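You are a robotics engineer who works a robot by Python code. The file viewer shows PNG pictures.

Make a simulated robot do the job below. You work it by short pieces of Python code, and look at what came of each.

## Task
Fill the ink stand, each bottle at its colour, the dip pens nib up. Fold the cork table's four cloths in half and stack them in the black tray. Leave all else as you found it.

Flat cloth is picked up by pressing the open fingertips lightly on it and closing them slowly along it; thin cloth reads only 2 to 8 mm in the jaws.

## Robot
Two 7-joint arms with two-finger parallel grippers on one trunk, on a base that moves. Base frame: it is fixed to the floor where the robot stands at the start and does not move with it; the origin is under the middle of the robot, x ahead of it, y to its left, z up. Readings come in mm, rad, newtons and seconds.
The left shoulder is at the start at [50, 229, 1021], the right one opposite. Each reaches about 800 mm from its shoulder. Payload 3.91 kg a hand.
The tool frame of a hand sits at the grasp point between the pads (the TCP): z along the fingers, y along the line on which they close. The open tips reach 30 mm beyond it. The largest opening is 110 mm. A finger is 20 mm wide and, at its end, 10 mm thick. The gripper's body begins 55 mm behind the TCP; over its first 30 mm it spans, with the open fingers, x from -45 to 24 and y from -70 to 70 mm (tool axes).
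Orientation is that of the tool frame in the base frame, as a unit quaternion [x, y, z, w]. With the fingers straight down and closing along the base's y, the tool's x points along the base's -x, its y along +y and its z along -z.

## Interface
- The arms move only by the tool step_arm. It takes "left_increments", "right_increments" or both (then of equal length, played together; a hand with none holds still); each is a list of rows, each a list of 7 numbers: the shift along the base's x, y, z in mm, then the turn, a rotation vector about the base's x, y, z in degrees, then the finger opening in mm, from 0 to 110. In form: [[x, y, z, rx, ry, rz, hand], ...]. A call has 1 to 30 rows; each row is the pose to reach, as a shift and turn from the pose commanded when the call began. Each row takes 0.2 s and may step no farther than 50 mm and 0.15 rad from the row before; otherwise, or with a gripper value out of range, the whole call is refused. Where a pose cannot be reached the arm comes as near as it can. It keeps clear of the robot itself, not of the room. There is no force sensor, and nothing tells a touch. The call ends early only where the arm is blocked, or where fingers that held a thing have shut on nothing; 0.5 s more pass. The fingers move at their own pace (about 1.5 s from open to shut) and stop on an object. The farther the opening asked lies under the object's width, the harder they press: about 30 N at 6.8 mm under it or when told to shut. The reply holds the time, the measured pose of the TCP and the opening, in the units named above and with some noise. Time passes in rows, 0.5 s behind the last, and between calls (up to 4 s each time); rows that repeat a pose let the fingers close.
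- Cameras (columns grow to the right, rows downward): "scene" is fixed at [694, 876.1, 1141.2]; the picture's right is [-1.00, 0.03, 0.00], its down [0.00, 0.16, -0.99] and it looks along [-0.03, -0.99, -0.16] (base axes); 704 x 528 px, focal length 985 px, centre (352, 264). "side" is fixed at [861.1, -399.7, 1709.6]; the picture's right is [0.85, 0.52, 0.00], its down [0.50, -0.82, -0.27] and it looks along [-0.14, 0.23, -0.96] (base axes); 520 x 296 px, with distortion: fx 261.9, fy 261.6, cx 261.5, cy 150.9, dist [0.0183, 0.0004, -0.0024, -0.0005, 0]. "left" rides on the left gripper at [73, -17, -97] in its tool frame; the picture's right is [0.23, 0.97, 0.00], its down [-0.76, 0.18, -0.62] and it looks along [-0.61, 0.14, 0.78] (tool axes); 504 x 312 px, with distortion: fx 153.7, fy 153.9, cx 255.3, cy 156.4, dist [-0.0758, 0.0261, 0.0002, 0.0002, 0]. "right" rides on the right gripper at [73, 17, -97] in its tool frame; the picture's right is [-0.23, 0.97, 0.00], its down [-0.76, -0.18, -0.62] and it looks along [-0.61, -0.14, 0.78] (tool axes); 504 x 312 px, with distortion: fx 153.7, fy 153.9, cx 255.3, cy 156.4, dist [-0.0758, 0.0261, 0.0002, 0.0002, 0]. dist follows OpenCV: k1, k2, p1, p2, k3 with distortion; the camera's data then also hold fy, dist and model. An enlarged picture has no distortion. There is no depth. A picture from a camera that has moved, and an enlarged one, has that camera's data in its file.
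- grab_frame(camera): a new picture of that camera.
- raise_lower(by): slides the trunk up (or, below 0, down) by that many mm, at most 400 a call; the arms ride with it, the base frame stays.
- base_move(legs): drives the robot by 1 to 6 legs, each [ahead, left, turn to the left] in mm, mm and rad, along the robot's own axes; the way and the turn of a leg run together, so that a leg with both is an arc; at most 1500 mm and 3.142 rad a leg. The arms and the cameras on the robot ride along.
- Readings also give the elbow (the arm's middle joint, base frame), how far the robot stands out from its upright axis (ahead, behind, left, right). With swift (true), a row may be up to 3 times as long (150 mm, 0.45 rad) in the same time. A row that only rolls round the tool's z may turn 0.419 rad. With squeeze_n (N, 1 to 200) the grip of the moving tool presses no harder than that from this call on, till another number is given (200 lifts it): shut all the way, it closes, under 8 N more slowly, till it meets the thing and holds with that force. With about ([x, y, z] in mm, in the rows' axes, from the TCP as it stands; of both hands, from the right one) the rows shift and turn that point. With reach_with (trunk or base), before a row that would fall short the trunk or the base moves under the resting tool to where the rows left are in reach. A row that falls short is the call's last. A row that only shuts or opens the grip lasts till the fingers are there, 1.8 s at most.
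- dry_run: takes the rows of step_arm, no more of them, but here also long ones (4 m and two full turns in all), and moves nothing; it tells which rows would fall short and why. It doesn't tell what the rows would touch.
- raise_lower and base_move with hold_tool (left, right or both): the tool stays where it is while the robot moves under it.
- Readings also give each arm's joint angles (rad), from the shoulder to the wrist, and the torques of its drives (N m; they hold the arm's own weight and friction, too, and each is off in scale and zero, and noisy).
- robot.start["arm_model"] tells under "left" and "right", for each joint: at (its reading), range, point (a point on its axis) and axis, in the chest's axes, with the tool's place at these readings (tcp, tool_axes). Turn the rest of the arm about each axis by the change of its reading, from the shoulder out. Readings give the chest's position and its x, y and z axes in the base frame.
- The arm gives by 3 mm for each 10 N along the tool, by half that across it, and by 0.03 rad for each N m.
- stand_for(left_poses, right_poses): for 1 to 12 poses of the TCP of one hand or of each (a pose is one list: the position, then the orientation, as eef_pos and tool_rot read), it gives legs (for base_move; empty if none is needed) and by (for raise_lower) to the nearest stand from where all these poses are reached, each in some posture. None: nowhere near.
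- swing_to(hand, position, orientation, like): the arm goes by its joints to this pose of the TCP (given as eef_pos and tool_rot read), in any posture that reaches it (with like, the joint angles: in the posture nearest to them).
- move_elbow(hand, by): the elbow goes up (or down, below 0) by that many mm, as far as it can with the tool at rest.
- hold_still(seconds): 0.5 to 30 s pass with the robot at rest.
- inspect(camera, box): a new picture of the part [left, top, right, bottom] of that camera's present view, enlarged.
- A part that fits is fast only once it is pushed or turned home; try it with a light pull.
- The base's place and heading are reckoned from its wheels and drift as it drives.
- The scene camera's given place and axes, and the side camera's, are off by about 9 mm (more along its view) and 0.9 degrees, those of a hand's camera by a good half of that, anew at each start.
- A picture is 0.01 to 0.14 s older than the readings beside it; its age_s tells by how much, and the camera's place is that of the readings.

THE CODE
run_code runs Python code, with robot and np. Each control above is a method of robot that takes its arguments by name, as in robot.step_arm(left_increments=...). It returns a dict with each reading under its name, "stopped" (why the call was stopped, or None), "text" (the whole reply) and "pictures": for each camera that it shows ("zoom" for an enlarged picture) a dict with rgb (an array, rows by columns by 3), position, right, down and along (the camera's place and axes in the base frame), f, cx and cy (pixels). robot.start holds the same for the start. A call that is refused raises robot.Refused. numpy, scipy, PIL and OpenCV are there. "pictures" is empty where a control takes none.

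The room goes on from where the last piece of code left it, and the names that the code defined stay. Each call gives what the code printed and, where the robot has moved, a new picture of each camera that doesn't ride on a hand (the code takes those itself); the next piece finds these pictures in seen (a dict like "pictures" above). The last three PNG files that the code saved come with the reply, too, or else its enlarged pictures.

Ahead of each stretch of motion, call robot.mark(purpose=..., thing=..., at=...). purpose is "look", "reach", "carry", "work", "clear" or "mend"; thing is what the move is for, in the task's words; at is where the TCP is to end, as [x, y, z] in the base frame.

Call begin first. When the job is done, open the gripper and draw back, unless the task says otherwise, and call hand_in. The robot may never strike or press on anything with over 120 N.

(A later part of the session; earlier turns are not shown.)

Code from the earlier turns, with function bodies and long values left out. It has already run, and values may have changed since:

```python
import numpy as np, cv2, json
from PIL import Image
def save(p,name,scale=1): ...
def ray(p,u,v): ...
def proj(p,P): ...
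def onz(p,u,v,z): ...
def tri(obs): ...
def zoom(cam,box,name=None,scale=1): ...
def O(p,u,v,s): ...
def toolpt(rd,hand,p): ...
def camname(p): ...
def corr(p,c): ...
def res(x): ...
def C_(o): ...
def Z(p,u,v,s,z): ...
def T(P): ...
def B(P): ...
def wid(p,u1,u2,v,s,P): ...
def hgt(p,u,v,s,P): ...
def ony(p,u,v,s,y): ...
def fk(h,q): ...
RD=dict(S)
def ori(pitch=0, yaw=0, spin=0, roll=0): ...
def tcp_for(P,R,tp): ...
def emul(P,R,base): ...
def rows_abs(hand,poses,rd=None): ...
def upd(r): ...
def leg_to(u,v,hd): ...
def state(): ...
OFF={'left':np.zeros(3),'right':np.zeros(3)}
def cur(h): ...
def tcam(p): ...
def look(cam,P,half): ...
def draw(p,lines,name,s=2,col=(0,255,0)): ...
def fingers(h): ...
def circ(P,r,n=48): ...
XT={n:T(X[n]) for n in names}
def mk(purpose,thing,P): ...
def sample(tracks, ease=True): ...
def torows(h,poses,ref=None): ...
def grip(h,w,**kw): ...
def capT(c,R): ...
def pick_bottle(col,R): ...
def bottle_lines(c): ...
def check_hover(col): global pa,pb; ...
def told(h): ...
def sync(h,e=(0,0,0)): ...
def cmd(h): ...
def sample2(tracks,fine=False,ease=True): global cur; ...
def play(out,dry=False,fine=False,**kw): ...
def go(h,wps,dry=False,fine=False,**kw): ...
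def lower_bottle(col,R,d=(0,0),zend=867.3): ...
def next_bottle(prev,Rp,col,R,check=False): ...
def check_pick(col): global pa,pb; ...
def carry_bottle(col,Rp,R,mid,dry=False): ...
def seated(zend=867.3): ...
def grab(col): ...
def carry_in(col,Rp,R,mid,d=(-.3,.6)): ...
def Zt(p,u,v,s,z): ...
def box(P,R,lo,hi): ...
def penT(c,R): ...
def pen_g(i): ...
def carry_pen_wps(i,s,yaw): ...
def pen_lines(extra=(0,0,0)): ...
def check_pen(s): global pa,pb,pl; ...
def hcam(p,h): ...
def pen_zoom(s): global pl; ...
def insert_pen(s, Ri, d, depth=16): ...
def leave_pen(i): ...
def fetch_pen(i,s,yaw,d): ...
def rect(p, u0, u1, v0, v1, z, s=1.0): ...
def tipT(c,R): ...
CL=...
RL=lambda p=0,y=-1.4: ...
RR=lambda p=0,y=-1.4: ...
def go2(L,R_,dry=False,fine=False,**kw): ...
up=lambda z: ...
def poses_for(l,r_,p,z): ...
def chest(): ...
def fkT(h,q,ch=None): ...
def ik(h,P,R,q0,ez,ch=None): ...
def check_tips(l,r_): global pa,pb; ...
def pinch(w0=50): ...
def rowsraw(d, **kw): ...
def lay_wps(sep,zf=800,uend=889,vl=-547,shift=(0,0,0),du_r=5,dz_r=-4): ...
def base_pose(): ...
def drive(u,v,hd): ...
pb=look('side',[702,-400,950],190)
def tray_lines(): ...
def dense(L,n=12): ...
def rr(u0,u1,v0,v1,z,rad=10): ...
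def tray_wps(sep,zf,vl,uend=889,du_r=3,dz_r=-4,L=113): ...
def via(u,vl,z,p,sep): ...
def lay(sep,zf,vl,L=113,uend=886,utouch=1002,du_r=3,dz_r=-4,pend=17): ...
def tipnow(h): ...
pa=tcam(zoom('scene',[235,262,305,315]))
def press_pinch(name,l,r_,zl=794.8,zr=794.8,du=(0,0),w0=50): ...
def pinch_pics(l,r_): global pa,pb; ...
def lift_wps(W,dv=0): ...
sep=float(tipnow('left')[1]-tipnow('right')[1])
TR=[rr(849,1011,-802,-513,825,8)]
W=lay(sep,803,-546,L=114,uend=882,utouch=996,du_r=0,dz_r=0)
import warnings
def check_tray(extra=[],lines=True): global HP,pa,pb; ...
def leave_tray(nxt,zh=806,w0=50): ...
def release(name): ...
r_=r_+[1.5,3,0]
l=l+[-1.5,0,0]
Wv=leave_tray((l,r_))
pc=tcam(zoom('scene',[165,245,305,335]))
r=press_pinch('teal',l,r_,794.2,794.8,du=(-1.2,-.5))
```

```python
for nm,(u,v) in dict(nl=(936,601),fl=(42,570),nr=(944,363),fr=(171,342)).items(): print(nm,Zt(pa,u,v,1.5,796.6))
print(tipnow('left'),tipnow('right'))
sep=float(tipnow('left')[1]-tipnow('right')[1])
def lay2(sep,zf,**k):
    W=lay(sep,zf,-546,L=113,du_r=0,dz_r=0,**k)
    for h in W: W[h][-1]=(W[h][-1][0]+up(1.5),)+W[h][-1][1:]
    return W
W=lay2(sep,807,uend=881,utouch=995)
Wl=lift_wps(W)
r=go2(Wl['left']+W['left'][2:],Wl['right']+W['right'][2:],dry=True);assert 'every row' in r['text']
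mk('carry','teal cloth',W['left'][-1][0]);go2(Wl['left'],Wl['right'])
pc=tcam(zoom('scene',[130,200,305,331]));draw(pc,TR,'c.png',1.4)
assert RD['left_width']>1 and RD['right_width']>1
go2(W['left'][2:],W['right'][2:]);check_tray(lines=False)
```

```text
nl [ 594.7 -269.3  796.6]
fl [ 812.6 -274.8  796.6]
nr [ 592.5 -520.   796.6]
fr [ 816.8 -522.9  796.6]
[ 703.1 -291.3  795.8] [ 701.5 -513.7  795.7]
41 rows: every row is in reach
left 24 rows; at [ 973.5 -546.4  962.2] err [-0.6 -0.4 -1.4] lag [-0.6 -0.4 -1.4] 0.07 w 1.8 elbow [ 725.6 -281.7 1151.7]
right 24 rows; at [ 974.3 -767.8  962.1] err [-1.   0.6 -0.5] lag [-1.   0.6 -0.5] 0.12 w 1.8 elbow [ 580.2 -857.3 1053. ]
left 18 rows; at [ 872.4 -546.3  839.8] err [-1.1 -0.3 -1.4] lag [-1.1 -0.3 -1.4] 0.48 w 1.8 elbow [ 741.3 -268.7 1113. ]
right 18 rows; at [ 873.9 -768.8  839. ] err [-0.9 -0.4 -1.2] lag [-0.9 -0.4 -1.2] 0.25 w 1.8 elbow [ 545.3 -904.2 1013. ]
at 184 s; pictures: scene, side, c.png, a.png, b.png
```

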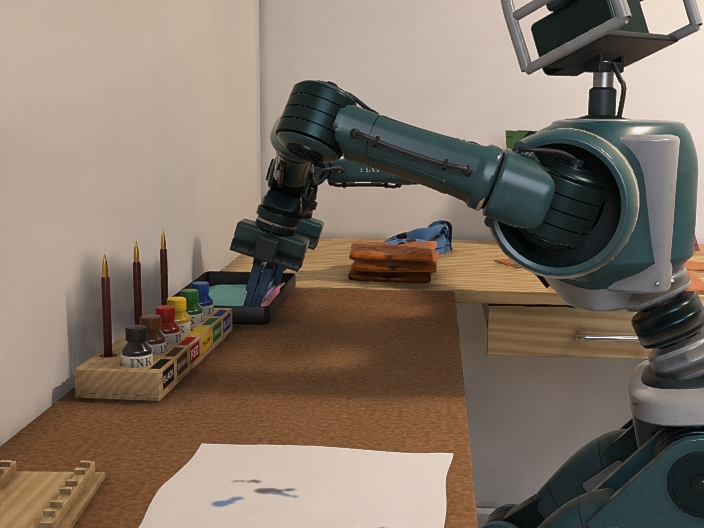

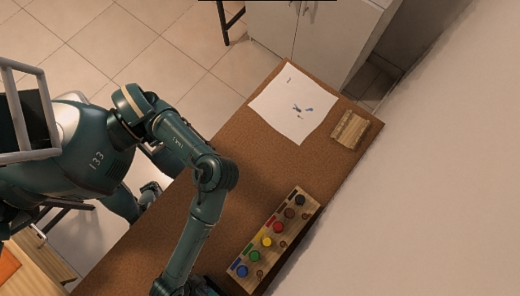

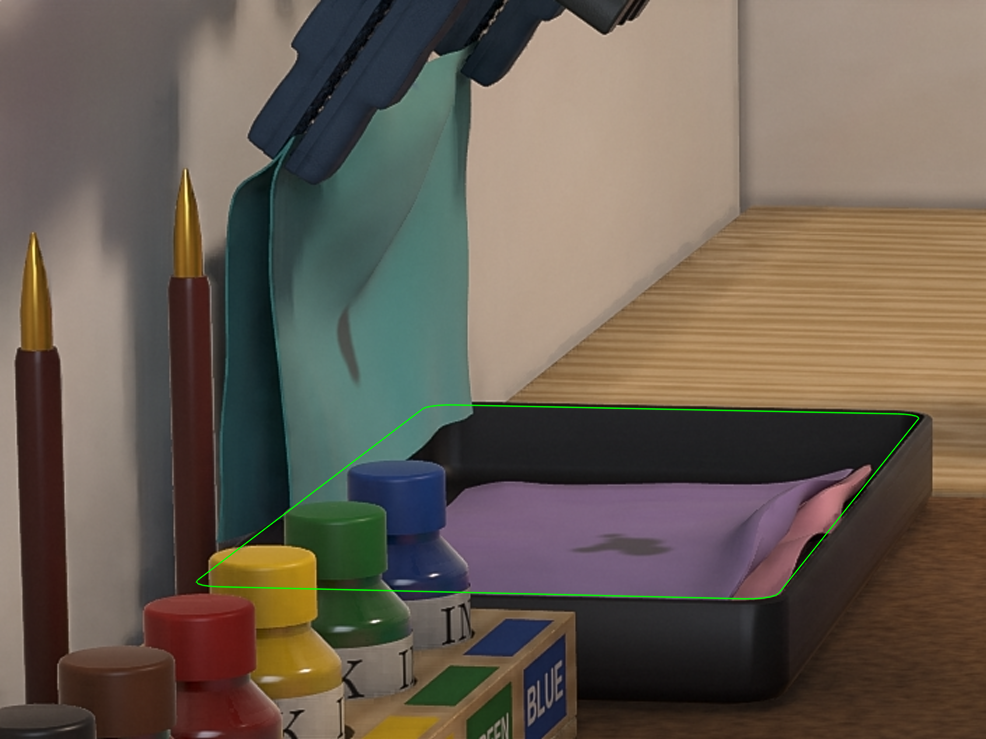

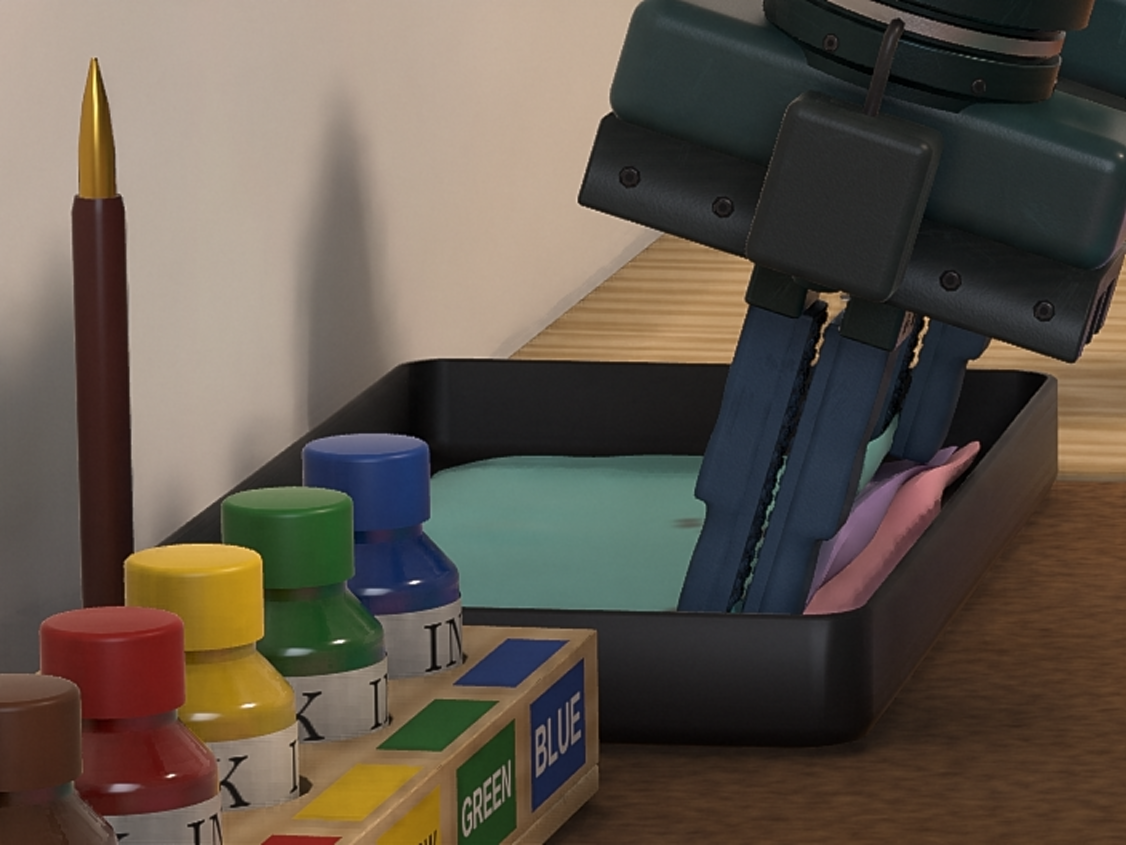

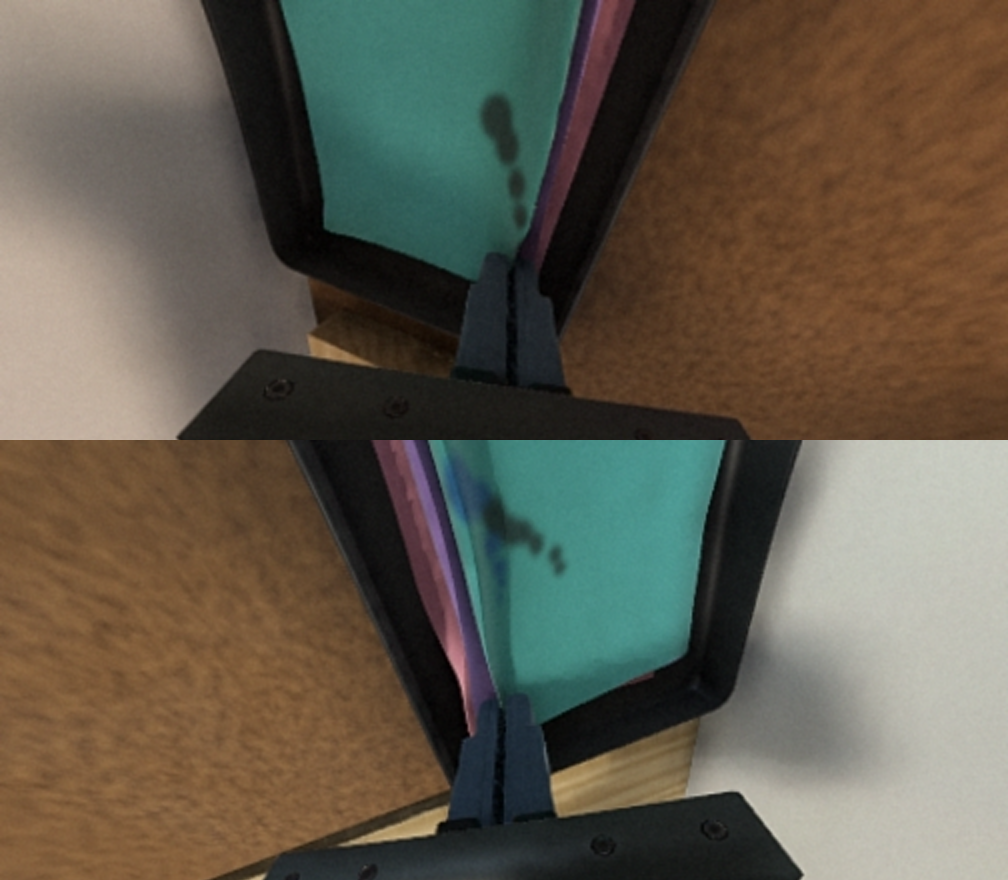

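```python
l,r_=CL['white'];r_=r_+[1,3,0];l=l+[-1.5,0,0];sh=np.array([0,510.,0])
def to_white():
    out=leave_tray((None,None))
    for h,Rf,c in(('left',RL,l-sh),('right',RR,r_-sh)):
        t=tipnow(h);m=(t+c)/2;m[2]=880
        out[h]+=[(tipT(m,Rf(7)),Rf(7),42,32),(tipT(c+up(865),Rf()),Rf(),50,32)]
    return out
Wv=to_white()
r=go2(Wv['left']+[(tipT(l-sh+up(794),RL()),RL(),50),(tipT(l-sh+up(962),RL()),RL(),0)],Wv['right']+[(tipT(r_-sh+up(794),RR()),RR(),50),(tipT(r_-sh+up(962),RR()),RR(),0)],dry=True);assert 'every row' in r['text']
release('teal');Wv=to_white();mk('reach','white cloth',tipT(l+up(796),RL()));go2(Wv['left'],Wv['right'])
pc=tcam(zoom('scene',[165,245,305,335]));draw(pc,TR,'c.png',1.6)
bp,hd=base_pose();drive(bp[0],bp[1]+510,hd)
pa=look('scene',[702,140,870],80);draw(pa,fingers('left')+fingers('right'),'a.png',1.5)
pb=look('side',[702,140,870],150);draw(pb,fingers('left')+fingers('right'),'b.png',2)
```

```text
28 rows: every row is in reach
t 184.9 widths 14.8 14.8 lag [-1.1 -0.1 -2.1] [-0.6 -0.1 -0.5]
left 16 rows; at [ 702.7 -258.9  894. ] err [-1.1 -0.4 -1. ] lag [-1.1 -0.4 -1. ] 0.26 w 51.0 elbow [ 595.3   22.1 1070.1]
right 16 rows; at [ 700.  -479.2  894.2] err [-0.9 -0.2 -0.8] lag [-0.9 -0.2 -0.8] 0.36 w 51.0 elbow [ 620.8 -768.1 1053.1]
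t 193.6 base [338.4  57. ] -15.4 chest z 1021.3
left tcp [702.8 248.8 896.7] yaw,-pitch,roll [88.8 -0.1 -0.1] w 51.0 elbow [ 597.1  529.4 1070. ] q [2.27, 1.34, -2.04, 2.38, -1.32, 1.61, -0.32]
right tcp [698.   30.1 893.9] yaw,-pitch,roll [-91.5  -0.1   0.2] w 51.0 elbow [ 624.5 -259.5 1053. ] q [1.67, 0.05, -1.47, 1.7, -1.46, 1.67, -0.16]
at 194 s; pictures: scene, side, c.png, a.png, b.png
```

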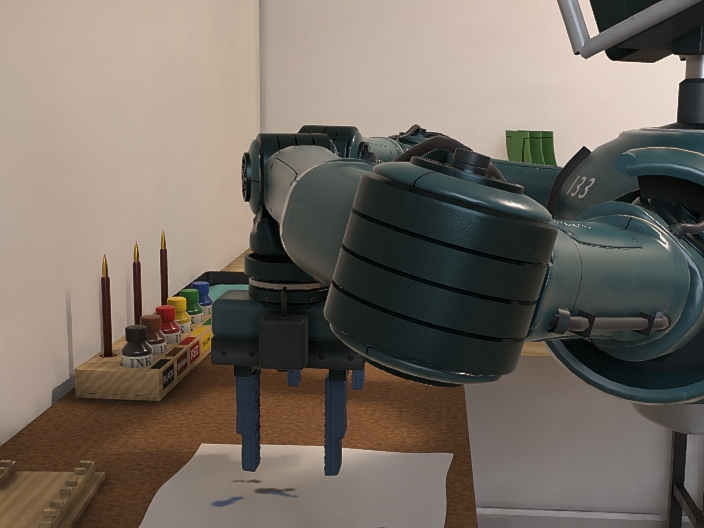

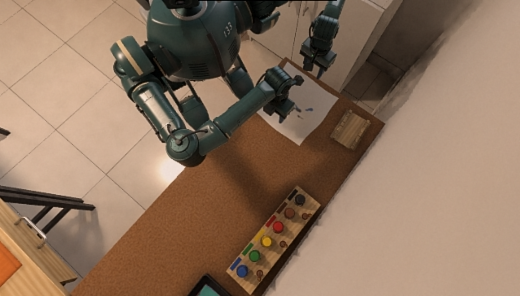

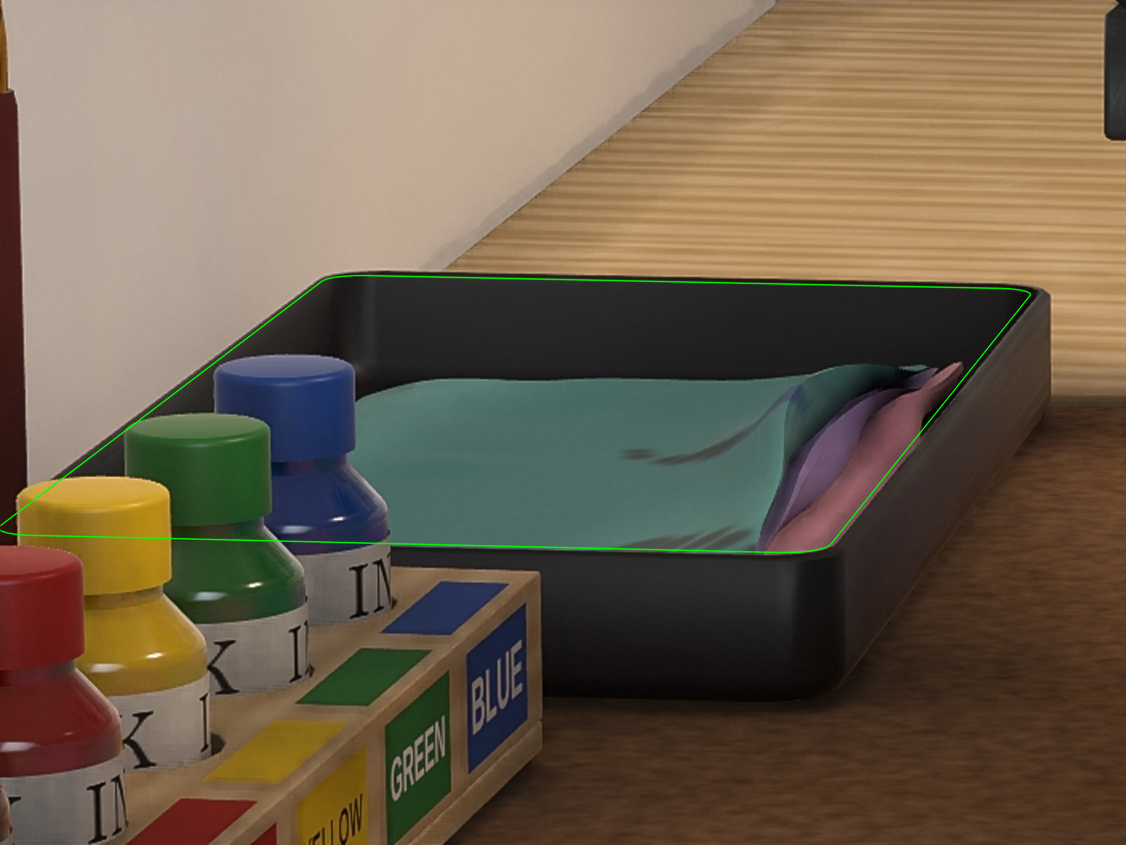

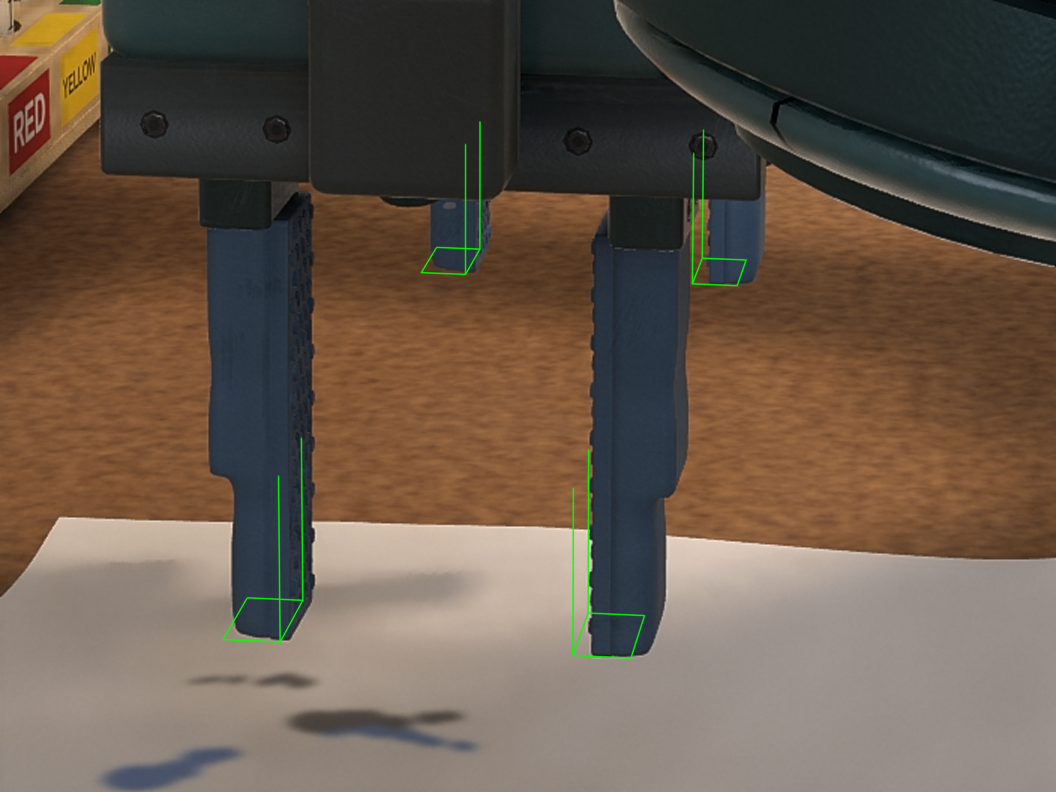

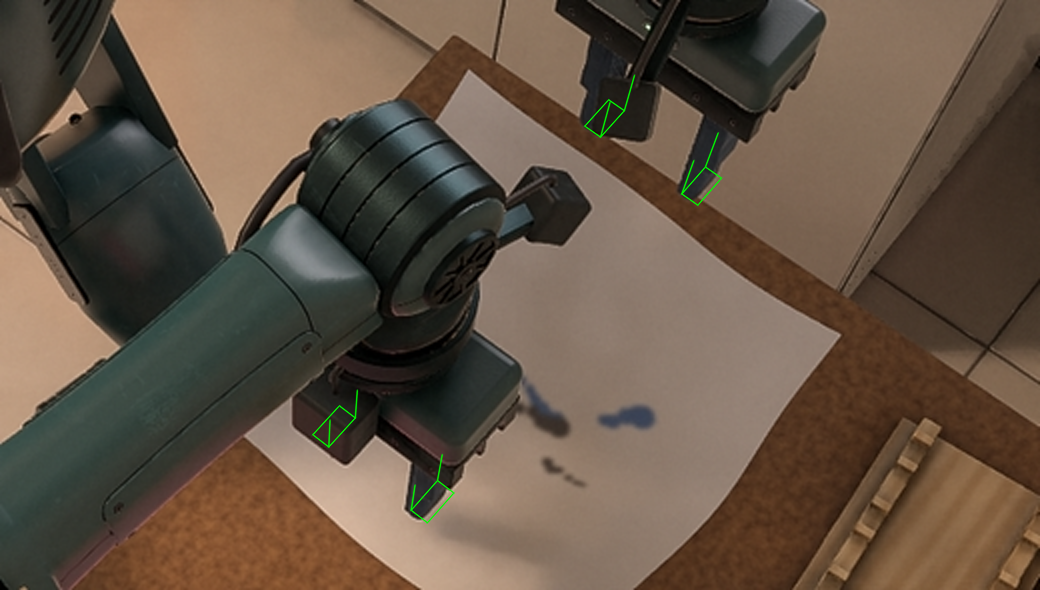

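```python
OFF['left']=OFF['left']+[-2.4,0,0];OFF['right']=OFF['right']+[-3,0,0]
l=np.array([704.8,251.5,0]);r_=np.array([701.,30,0])
go2([(tipT(l+up(806),RL()),RL(),50,16)],[(tipT(r_+up(806),RR()),RR(),50,16)])
check_tips(l,r_)
pc=look('side',[702,140,820],150);draw(pc,fingers('left')+fingers('right'),'c.png',2)
```

```text
left 5 rows; at [703.4 251.3 834.6] err [-1.4 -0.2 -1.4] lag [-1.4 -0.2 -1.4] 0.33 w 51.0 elbow [ 598.9  531.5 1054. ]
right 5 rows; at [699.9  30.  835.3] err [-1.1 -0.  -0.7] lag [-1.1 -0.  -0.7] 0.28 w 51.0 elbow [ 625.5 -260.4 1022.1]
at 195 s; pictures: scene, side, a.png, b.png, c.png
```

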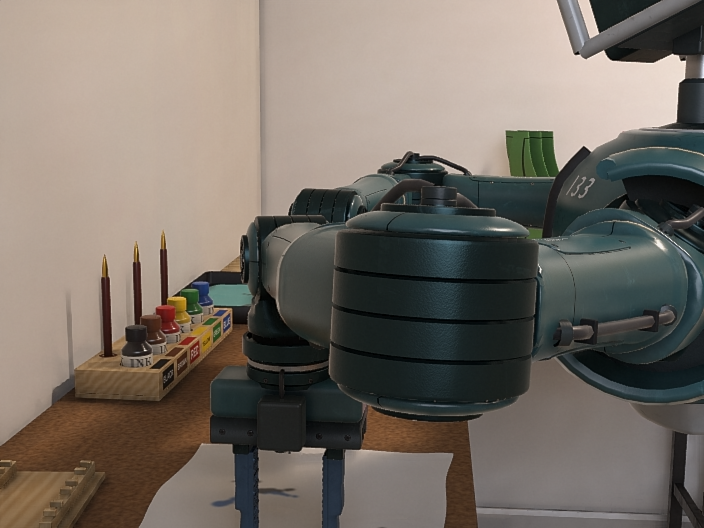

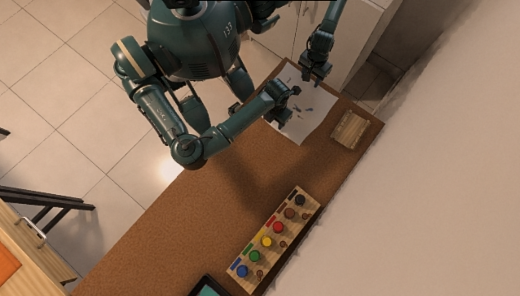

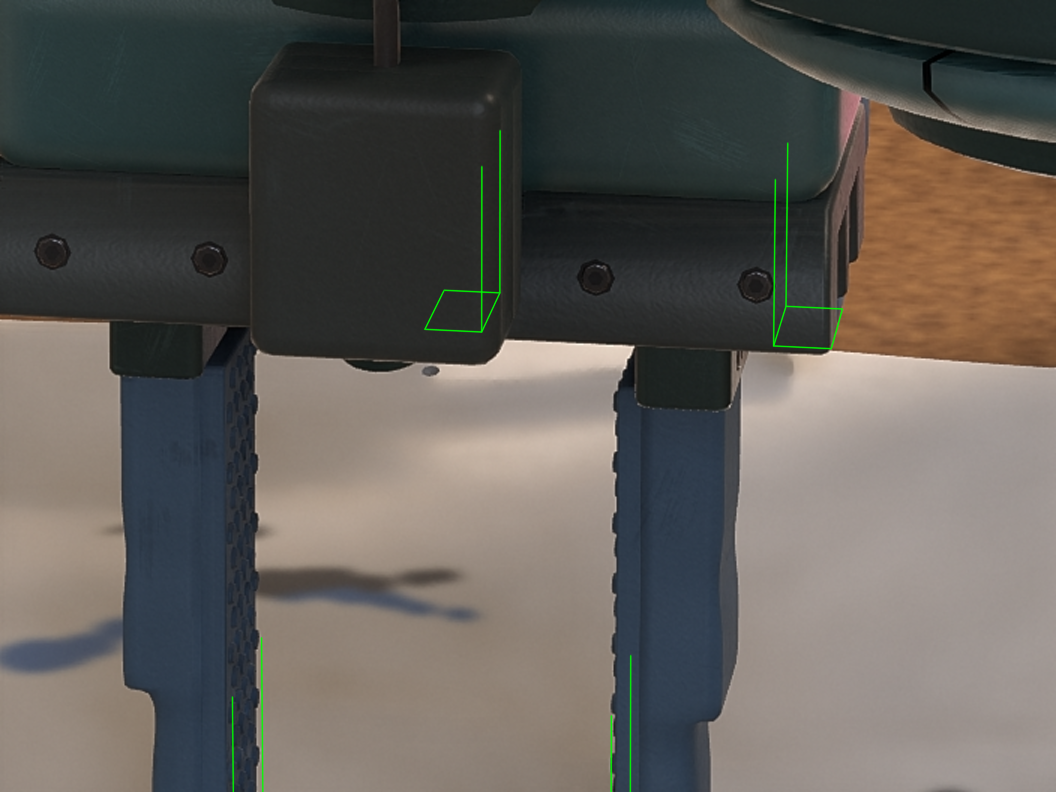

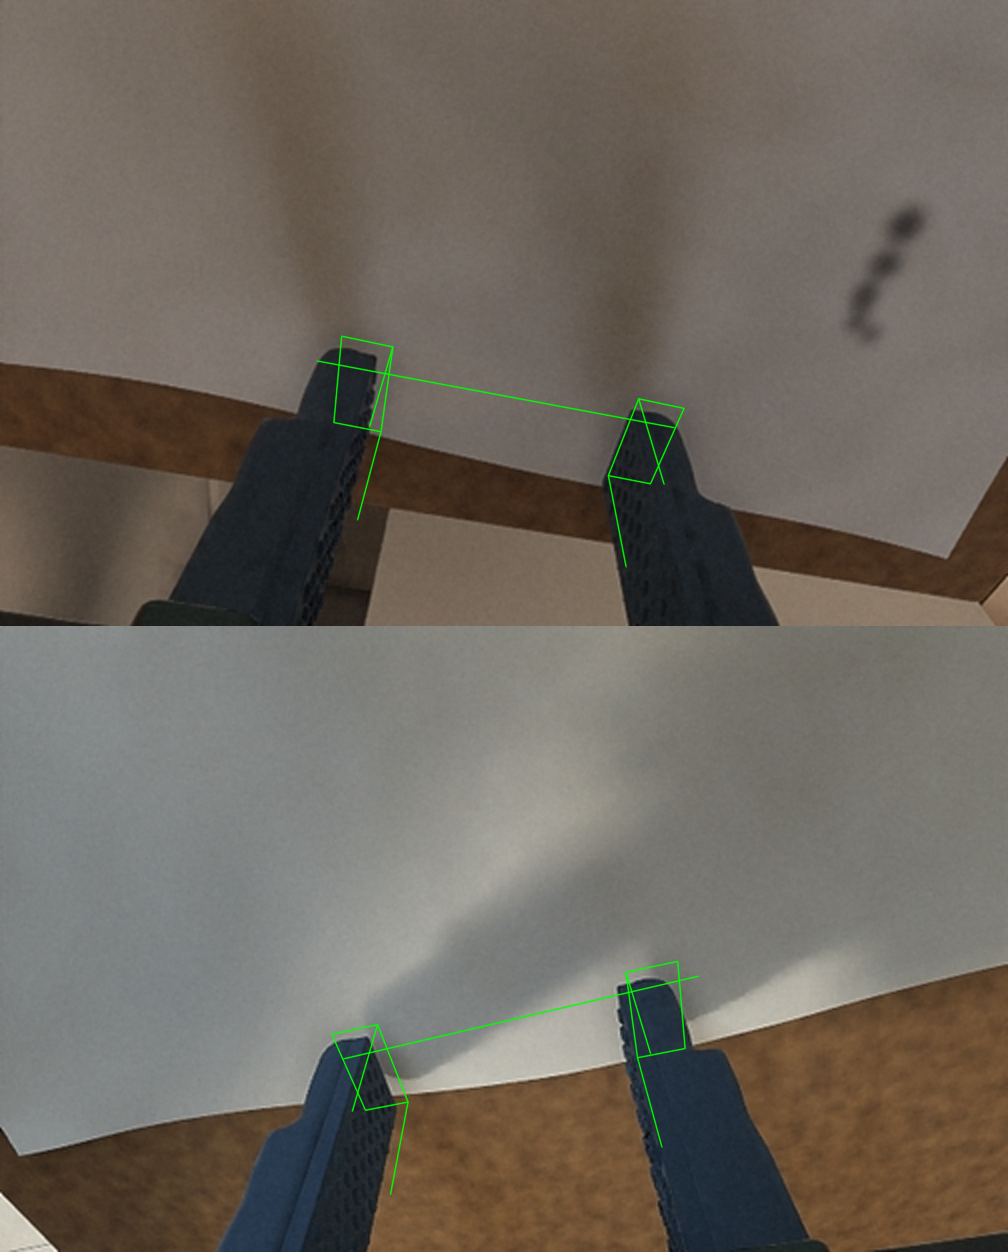

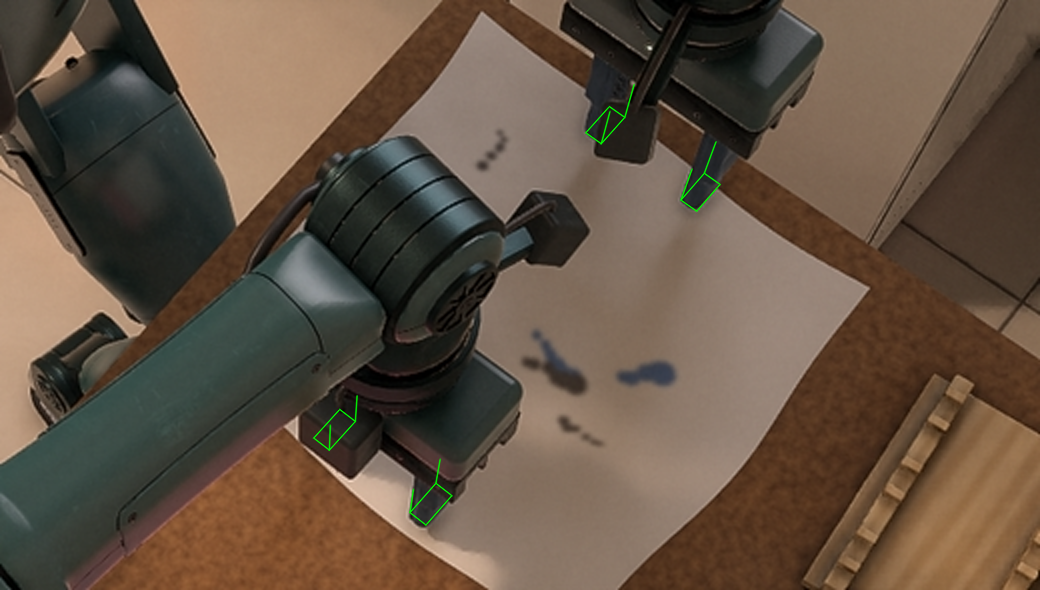

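```python
r=press_pinch('white',l,r_+[0,2,0],794.5,794.9,du=(-.5,-.5));pinch_pics(l,r_)
pb=look('side',(l+r_)/2+up(796),190);im=rect(pb,540,880,-30,310,796.4,2.5);Image.fromarray(im).save('a.png')
```

```text
t 203.6 widths 5.2 4.4 lag [-2.3 -0.5  0.5] [-1.1  1.1  2. ]
at 204 s; pictures: scene, side, b.png, a.png
```

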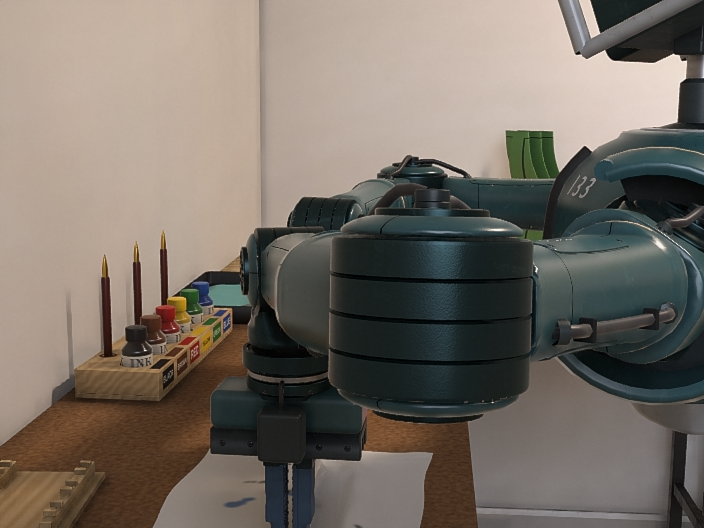

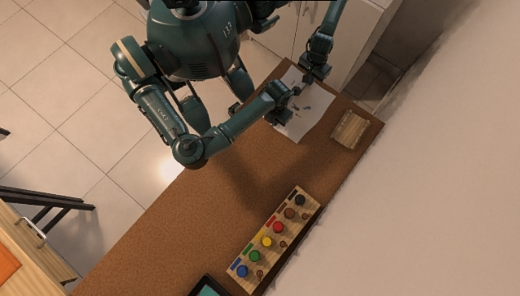

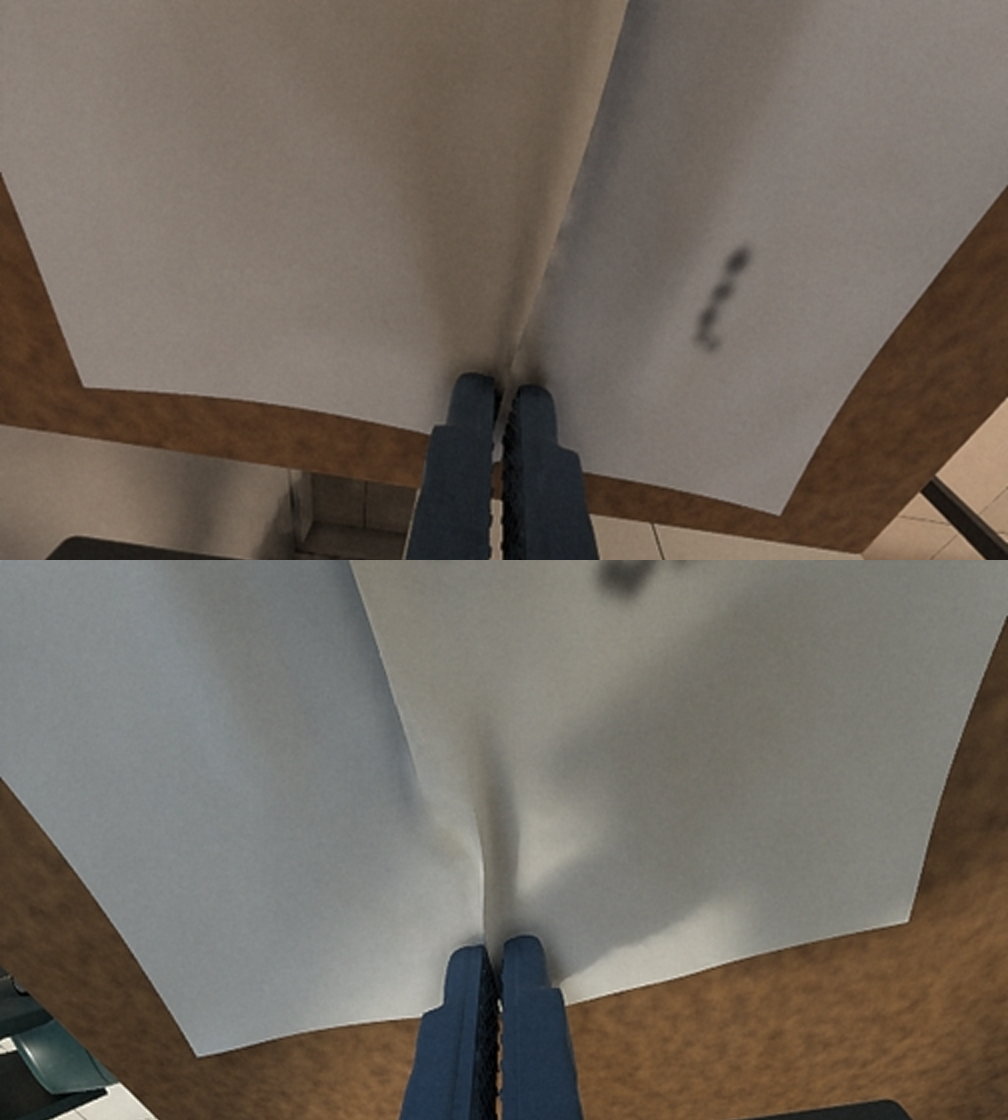

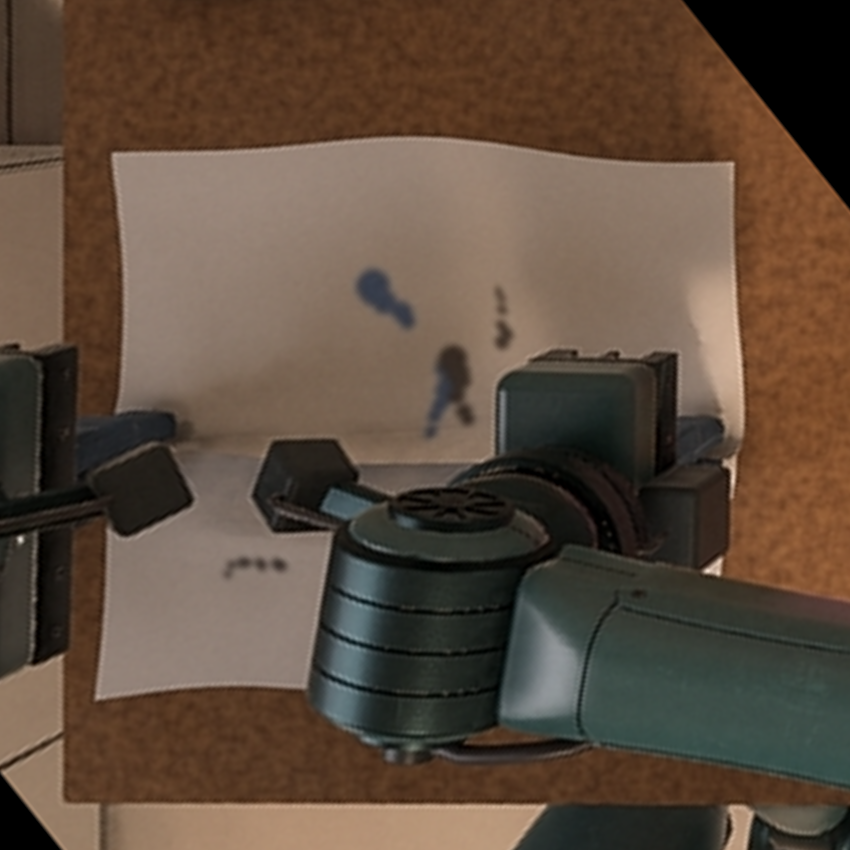

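```python
Pl,Rl=cmd('left');Pr,Rr=cmd('right')
mk('work','white cloth',Pl+up(165))
go2([(Pl+up(25),Rl,0,10),(Pl+up(166),Rl,0,22)],[(Pr+up(25),Rr,0,10),(Pr+up(166),Rr,0,22)])
pa=look('scene',[702,200,890],100);save(pa,'a.png',1.5)
pb=look('side',[702,140,880],150);save(pb,'b.png',2)
```

```text
left 10 rows; at [704.3 251.3 991.4] err [-1.4 -0.3 -0.5] lag [-1.4 -0.3 -0.5] 0.28 w 2.1 elbow [ 600.2  520.7 1101. ]
right 10 rows; at [700.6  32.3 990.8] err [-0.9  0.2 -0.8] lag [-0.9  0.2 -0.8] 0.51 w 2.1 elbow [ 611.2 -247.9 1124. ]
at 208 s; pictures: scene, side, a.png, b.png
```

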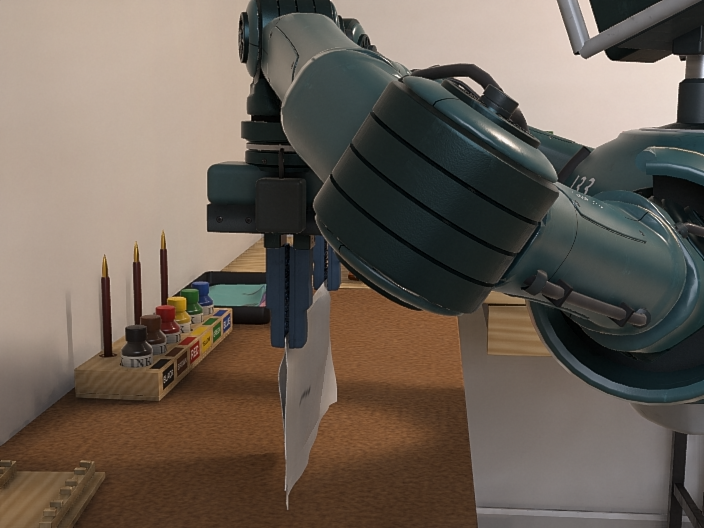

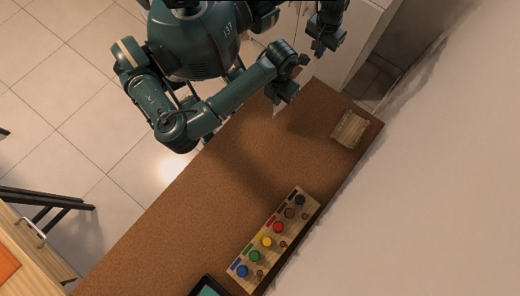

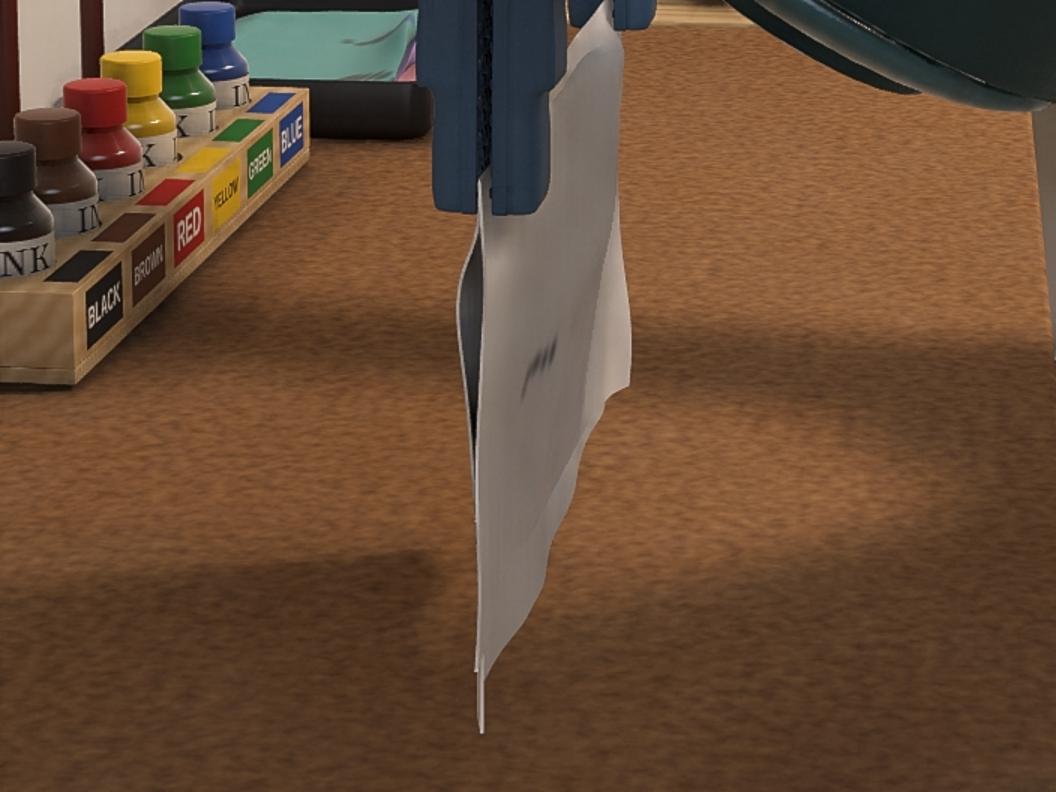

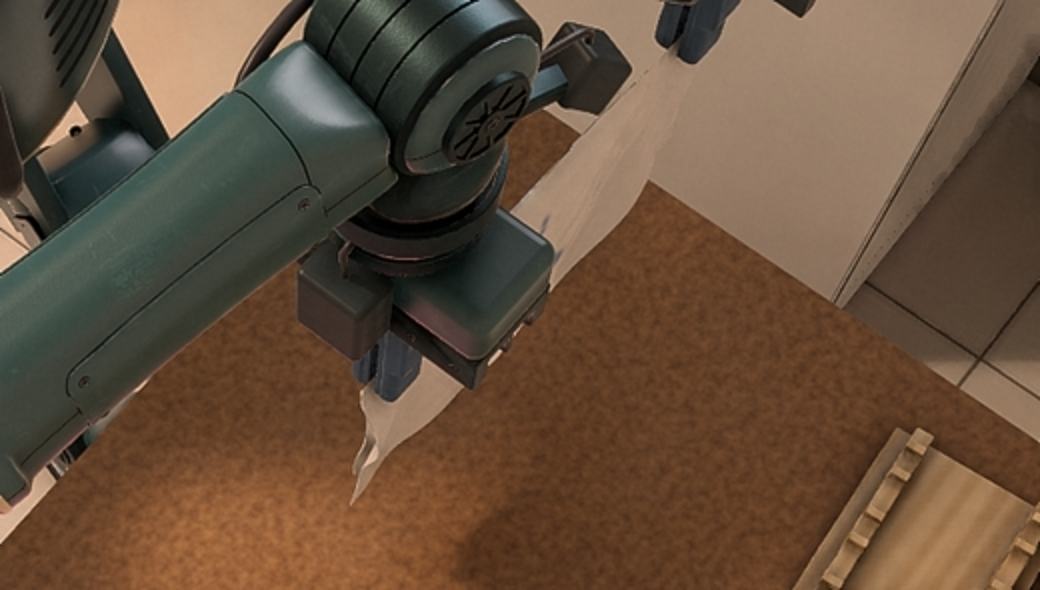

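```python
mk('carry','white cloth',[880,-546,848])
drive(339,-448,-15.5)
pa=look('scene',[702,-360,930],80);draw(pa,fingers('left')+fingers('right'),'a.png',1.5)
ims=[]
for h,c in(('left',[760,-200,796]),('right',[850,-520,825])):
    p=hcam(robot.grab_frame(camera=h)['pictures'][h],h)
    ims.append(draw(p,dense([rr(846,1014,-805,-510,825),np.array([[560,-818,796],[560,100,796]])])+[circ(XT['h_'+k]+[0,0,44],12.5) for k in('blue','green','yellow','red')] if h=='right' else [],None,2)[:440])
Image.fromarray(ims[1]).save('c.png')
pb=look('side',[702,-360,950],150);draw(pb,fingers('left')+fingers('right'),'b.png',2)
```

```text
t 212.4 base [ 340.6 -452.7] -15.3 chest z 1021.4
left tcp [ 704.2 -253.2  993.3] yaw,-pitch,roll [88.6 -0.1 -0.2] w 2.1 elbow [ 598.8   16.3 1101.1] q [2.43, 1.26, -1.88, 2.24, -1.06, 1.82, -0.33]
right tcp [ 698.3 -470.8  990.4] yaw,-pitch,roll [-91.4  -0.5   0.2] w 2.1 elbow [ 610.9 -752.  1124. ] q [1.9, 0.03, -1.4, 1.58, -1.24, 1.74, -0.21]
at 212 s; pictures: scene, side, a.png, c.png, b.png
```

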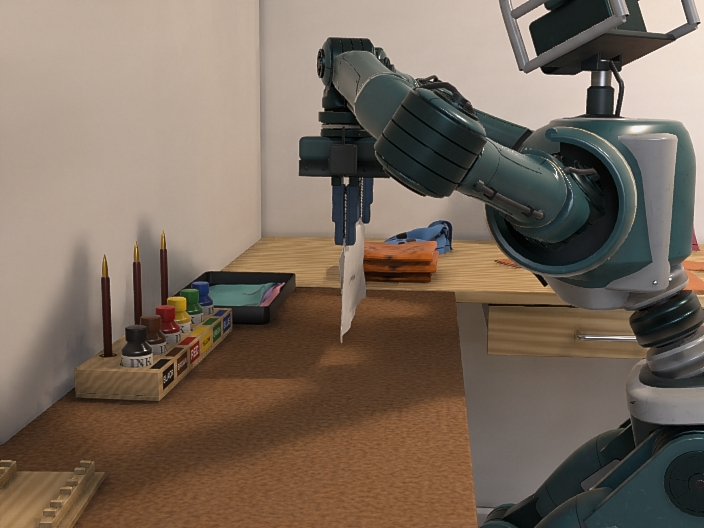

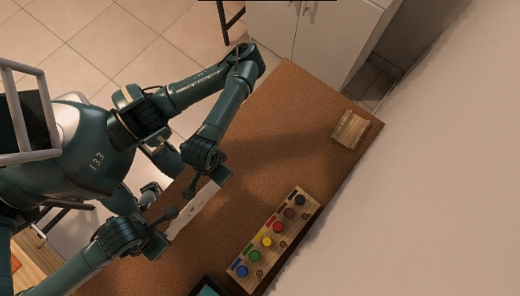

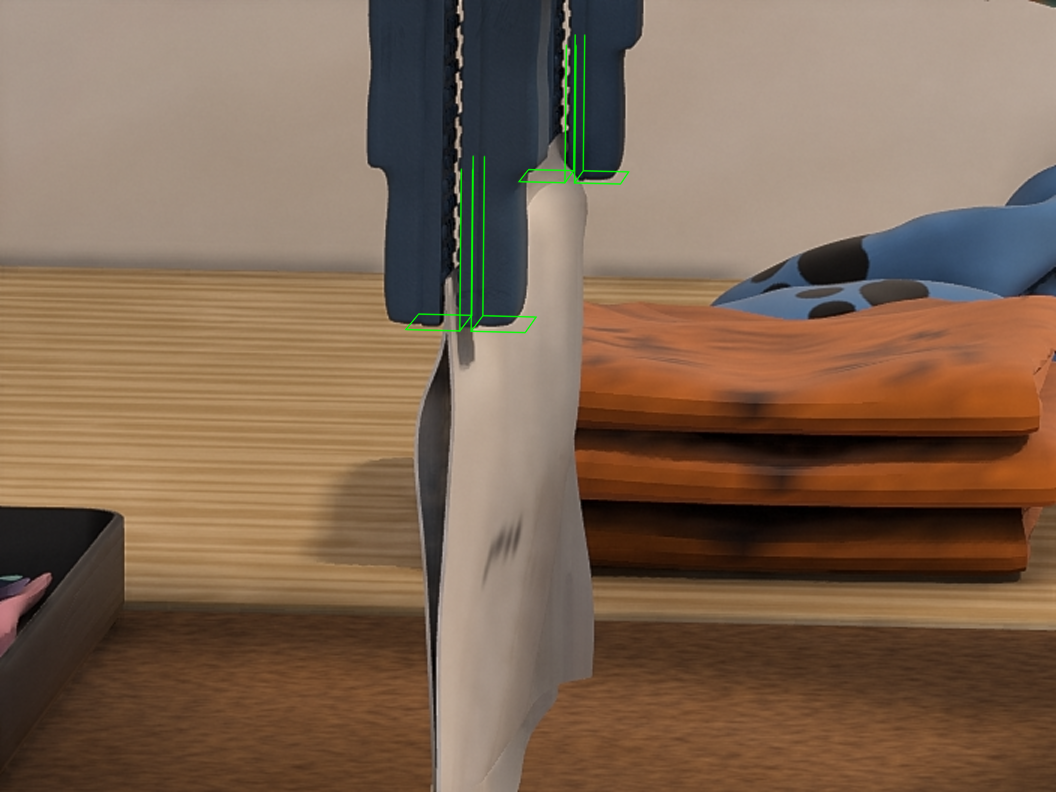

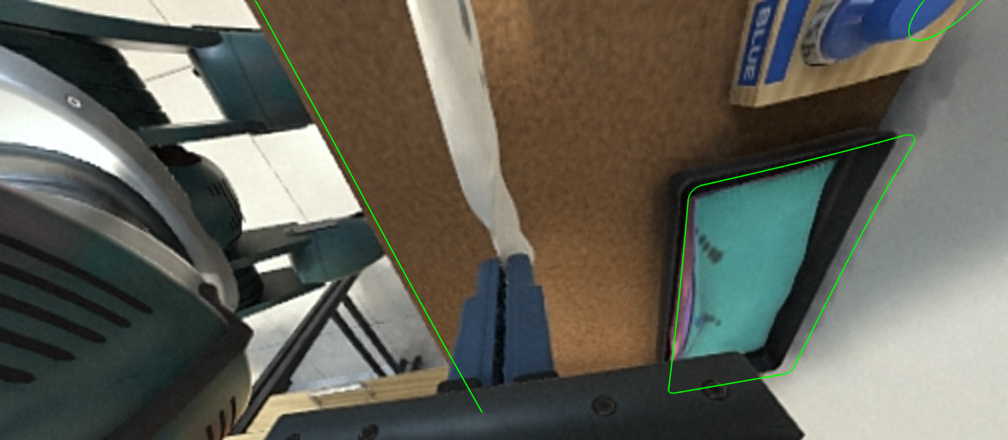

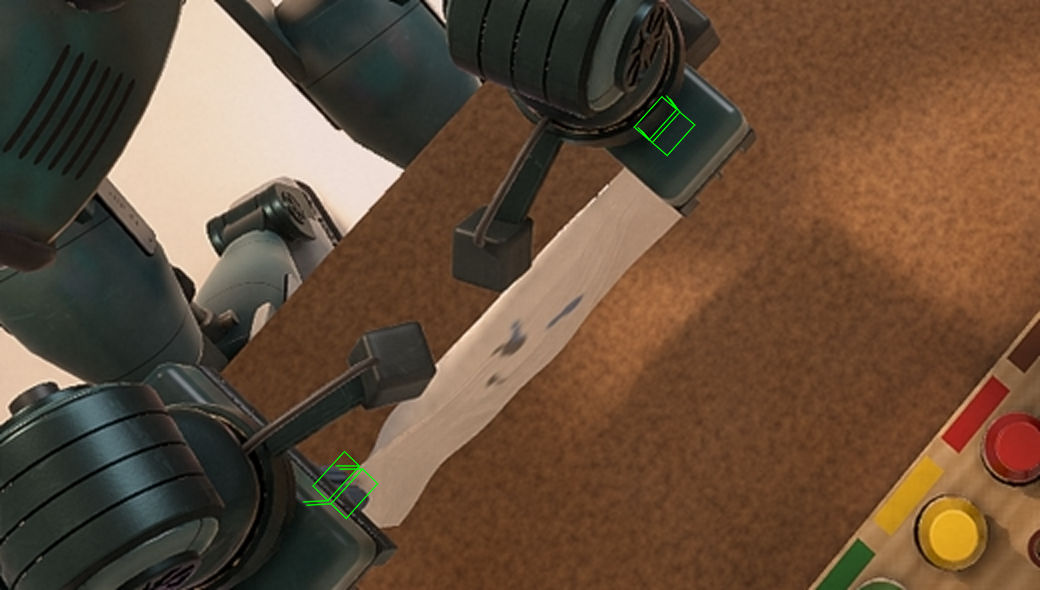

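```python
OFF['left']=OFF['left']+[2.8,0,0];OFF['right']=OFF['right']+[2.3,0,0]
sep=float(tipnow('left')[1]-tipnow('right')[1]);print(sep)
W=lay(sep,811,-546,L=114,du_r=1,dz_r=0,uend=879,utouch=993)
for h in W: W[h][-1]=(W[h][-1][0]+up(3.5),)+W[h][-1][1:]
a,b=via(775,-455,966,9,sep)
W['left'][0]=(W['left'][0][0]+up(5),)+W['left'][0][1:];W['right'][0]=(W['right'][0][0]+up(5),)+W['right'][0][1:]
r=go2(a+W['left'],b+W['right'],dry=True);assert 'every row' in r['text']
go2(a+W['left'][:2],b+W['right'][:2])
check_tray();pc=tcam(zoom('scene',[130,200,305,331]));draw(pc,TR+fingers('left')+fingers('right'),'a.png',1.6)
```

```text
219.31075840048365
35 rows: every row is in reach
left 19 rows; at [ 971.2 -546.2  967.7] err [-0.9 -0.2 -0.9] lag [-0.9 -0.2 -0.9] 0.59 w 1.8 elbow [ 724.4 -279.7 1157.1]
right 19 rows; at [ 973.2 -765.2  967. ] err [-1.1  0.1 -0.6] lag [-1.1  0.1 -0.6] 0.33 w 1.8 elbow [ 579.5 -858.1 1066. ]
at 217 s; pictures: scene, side, b.png, a.png
```

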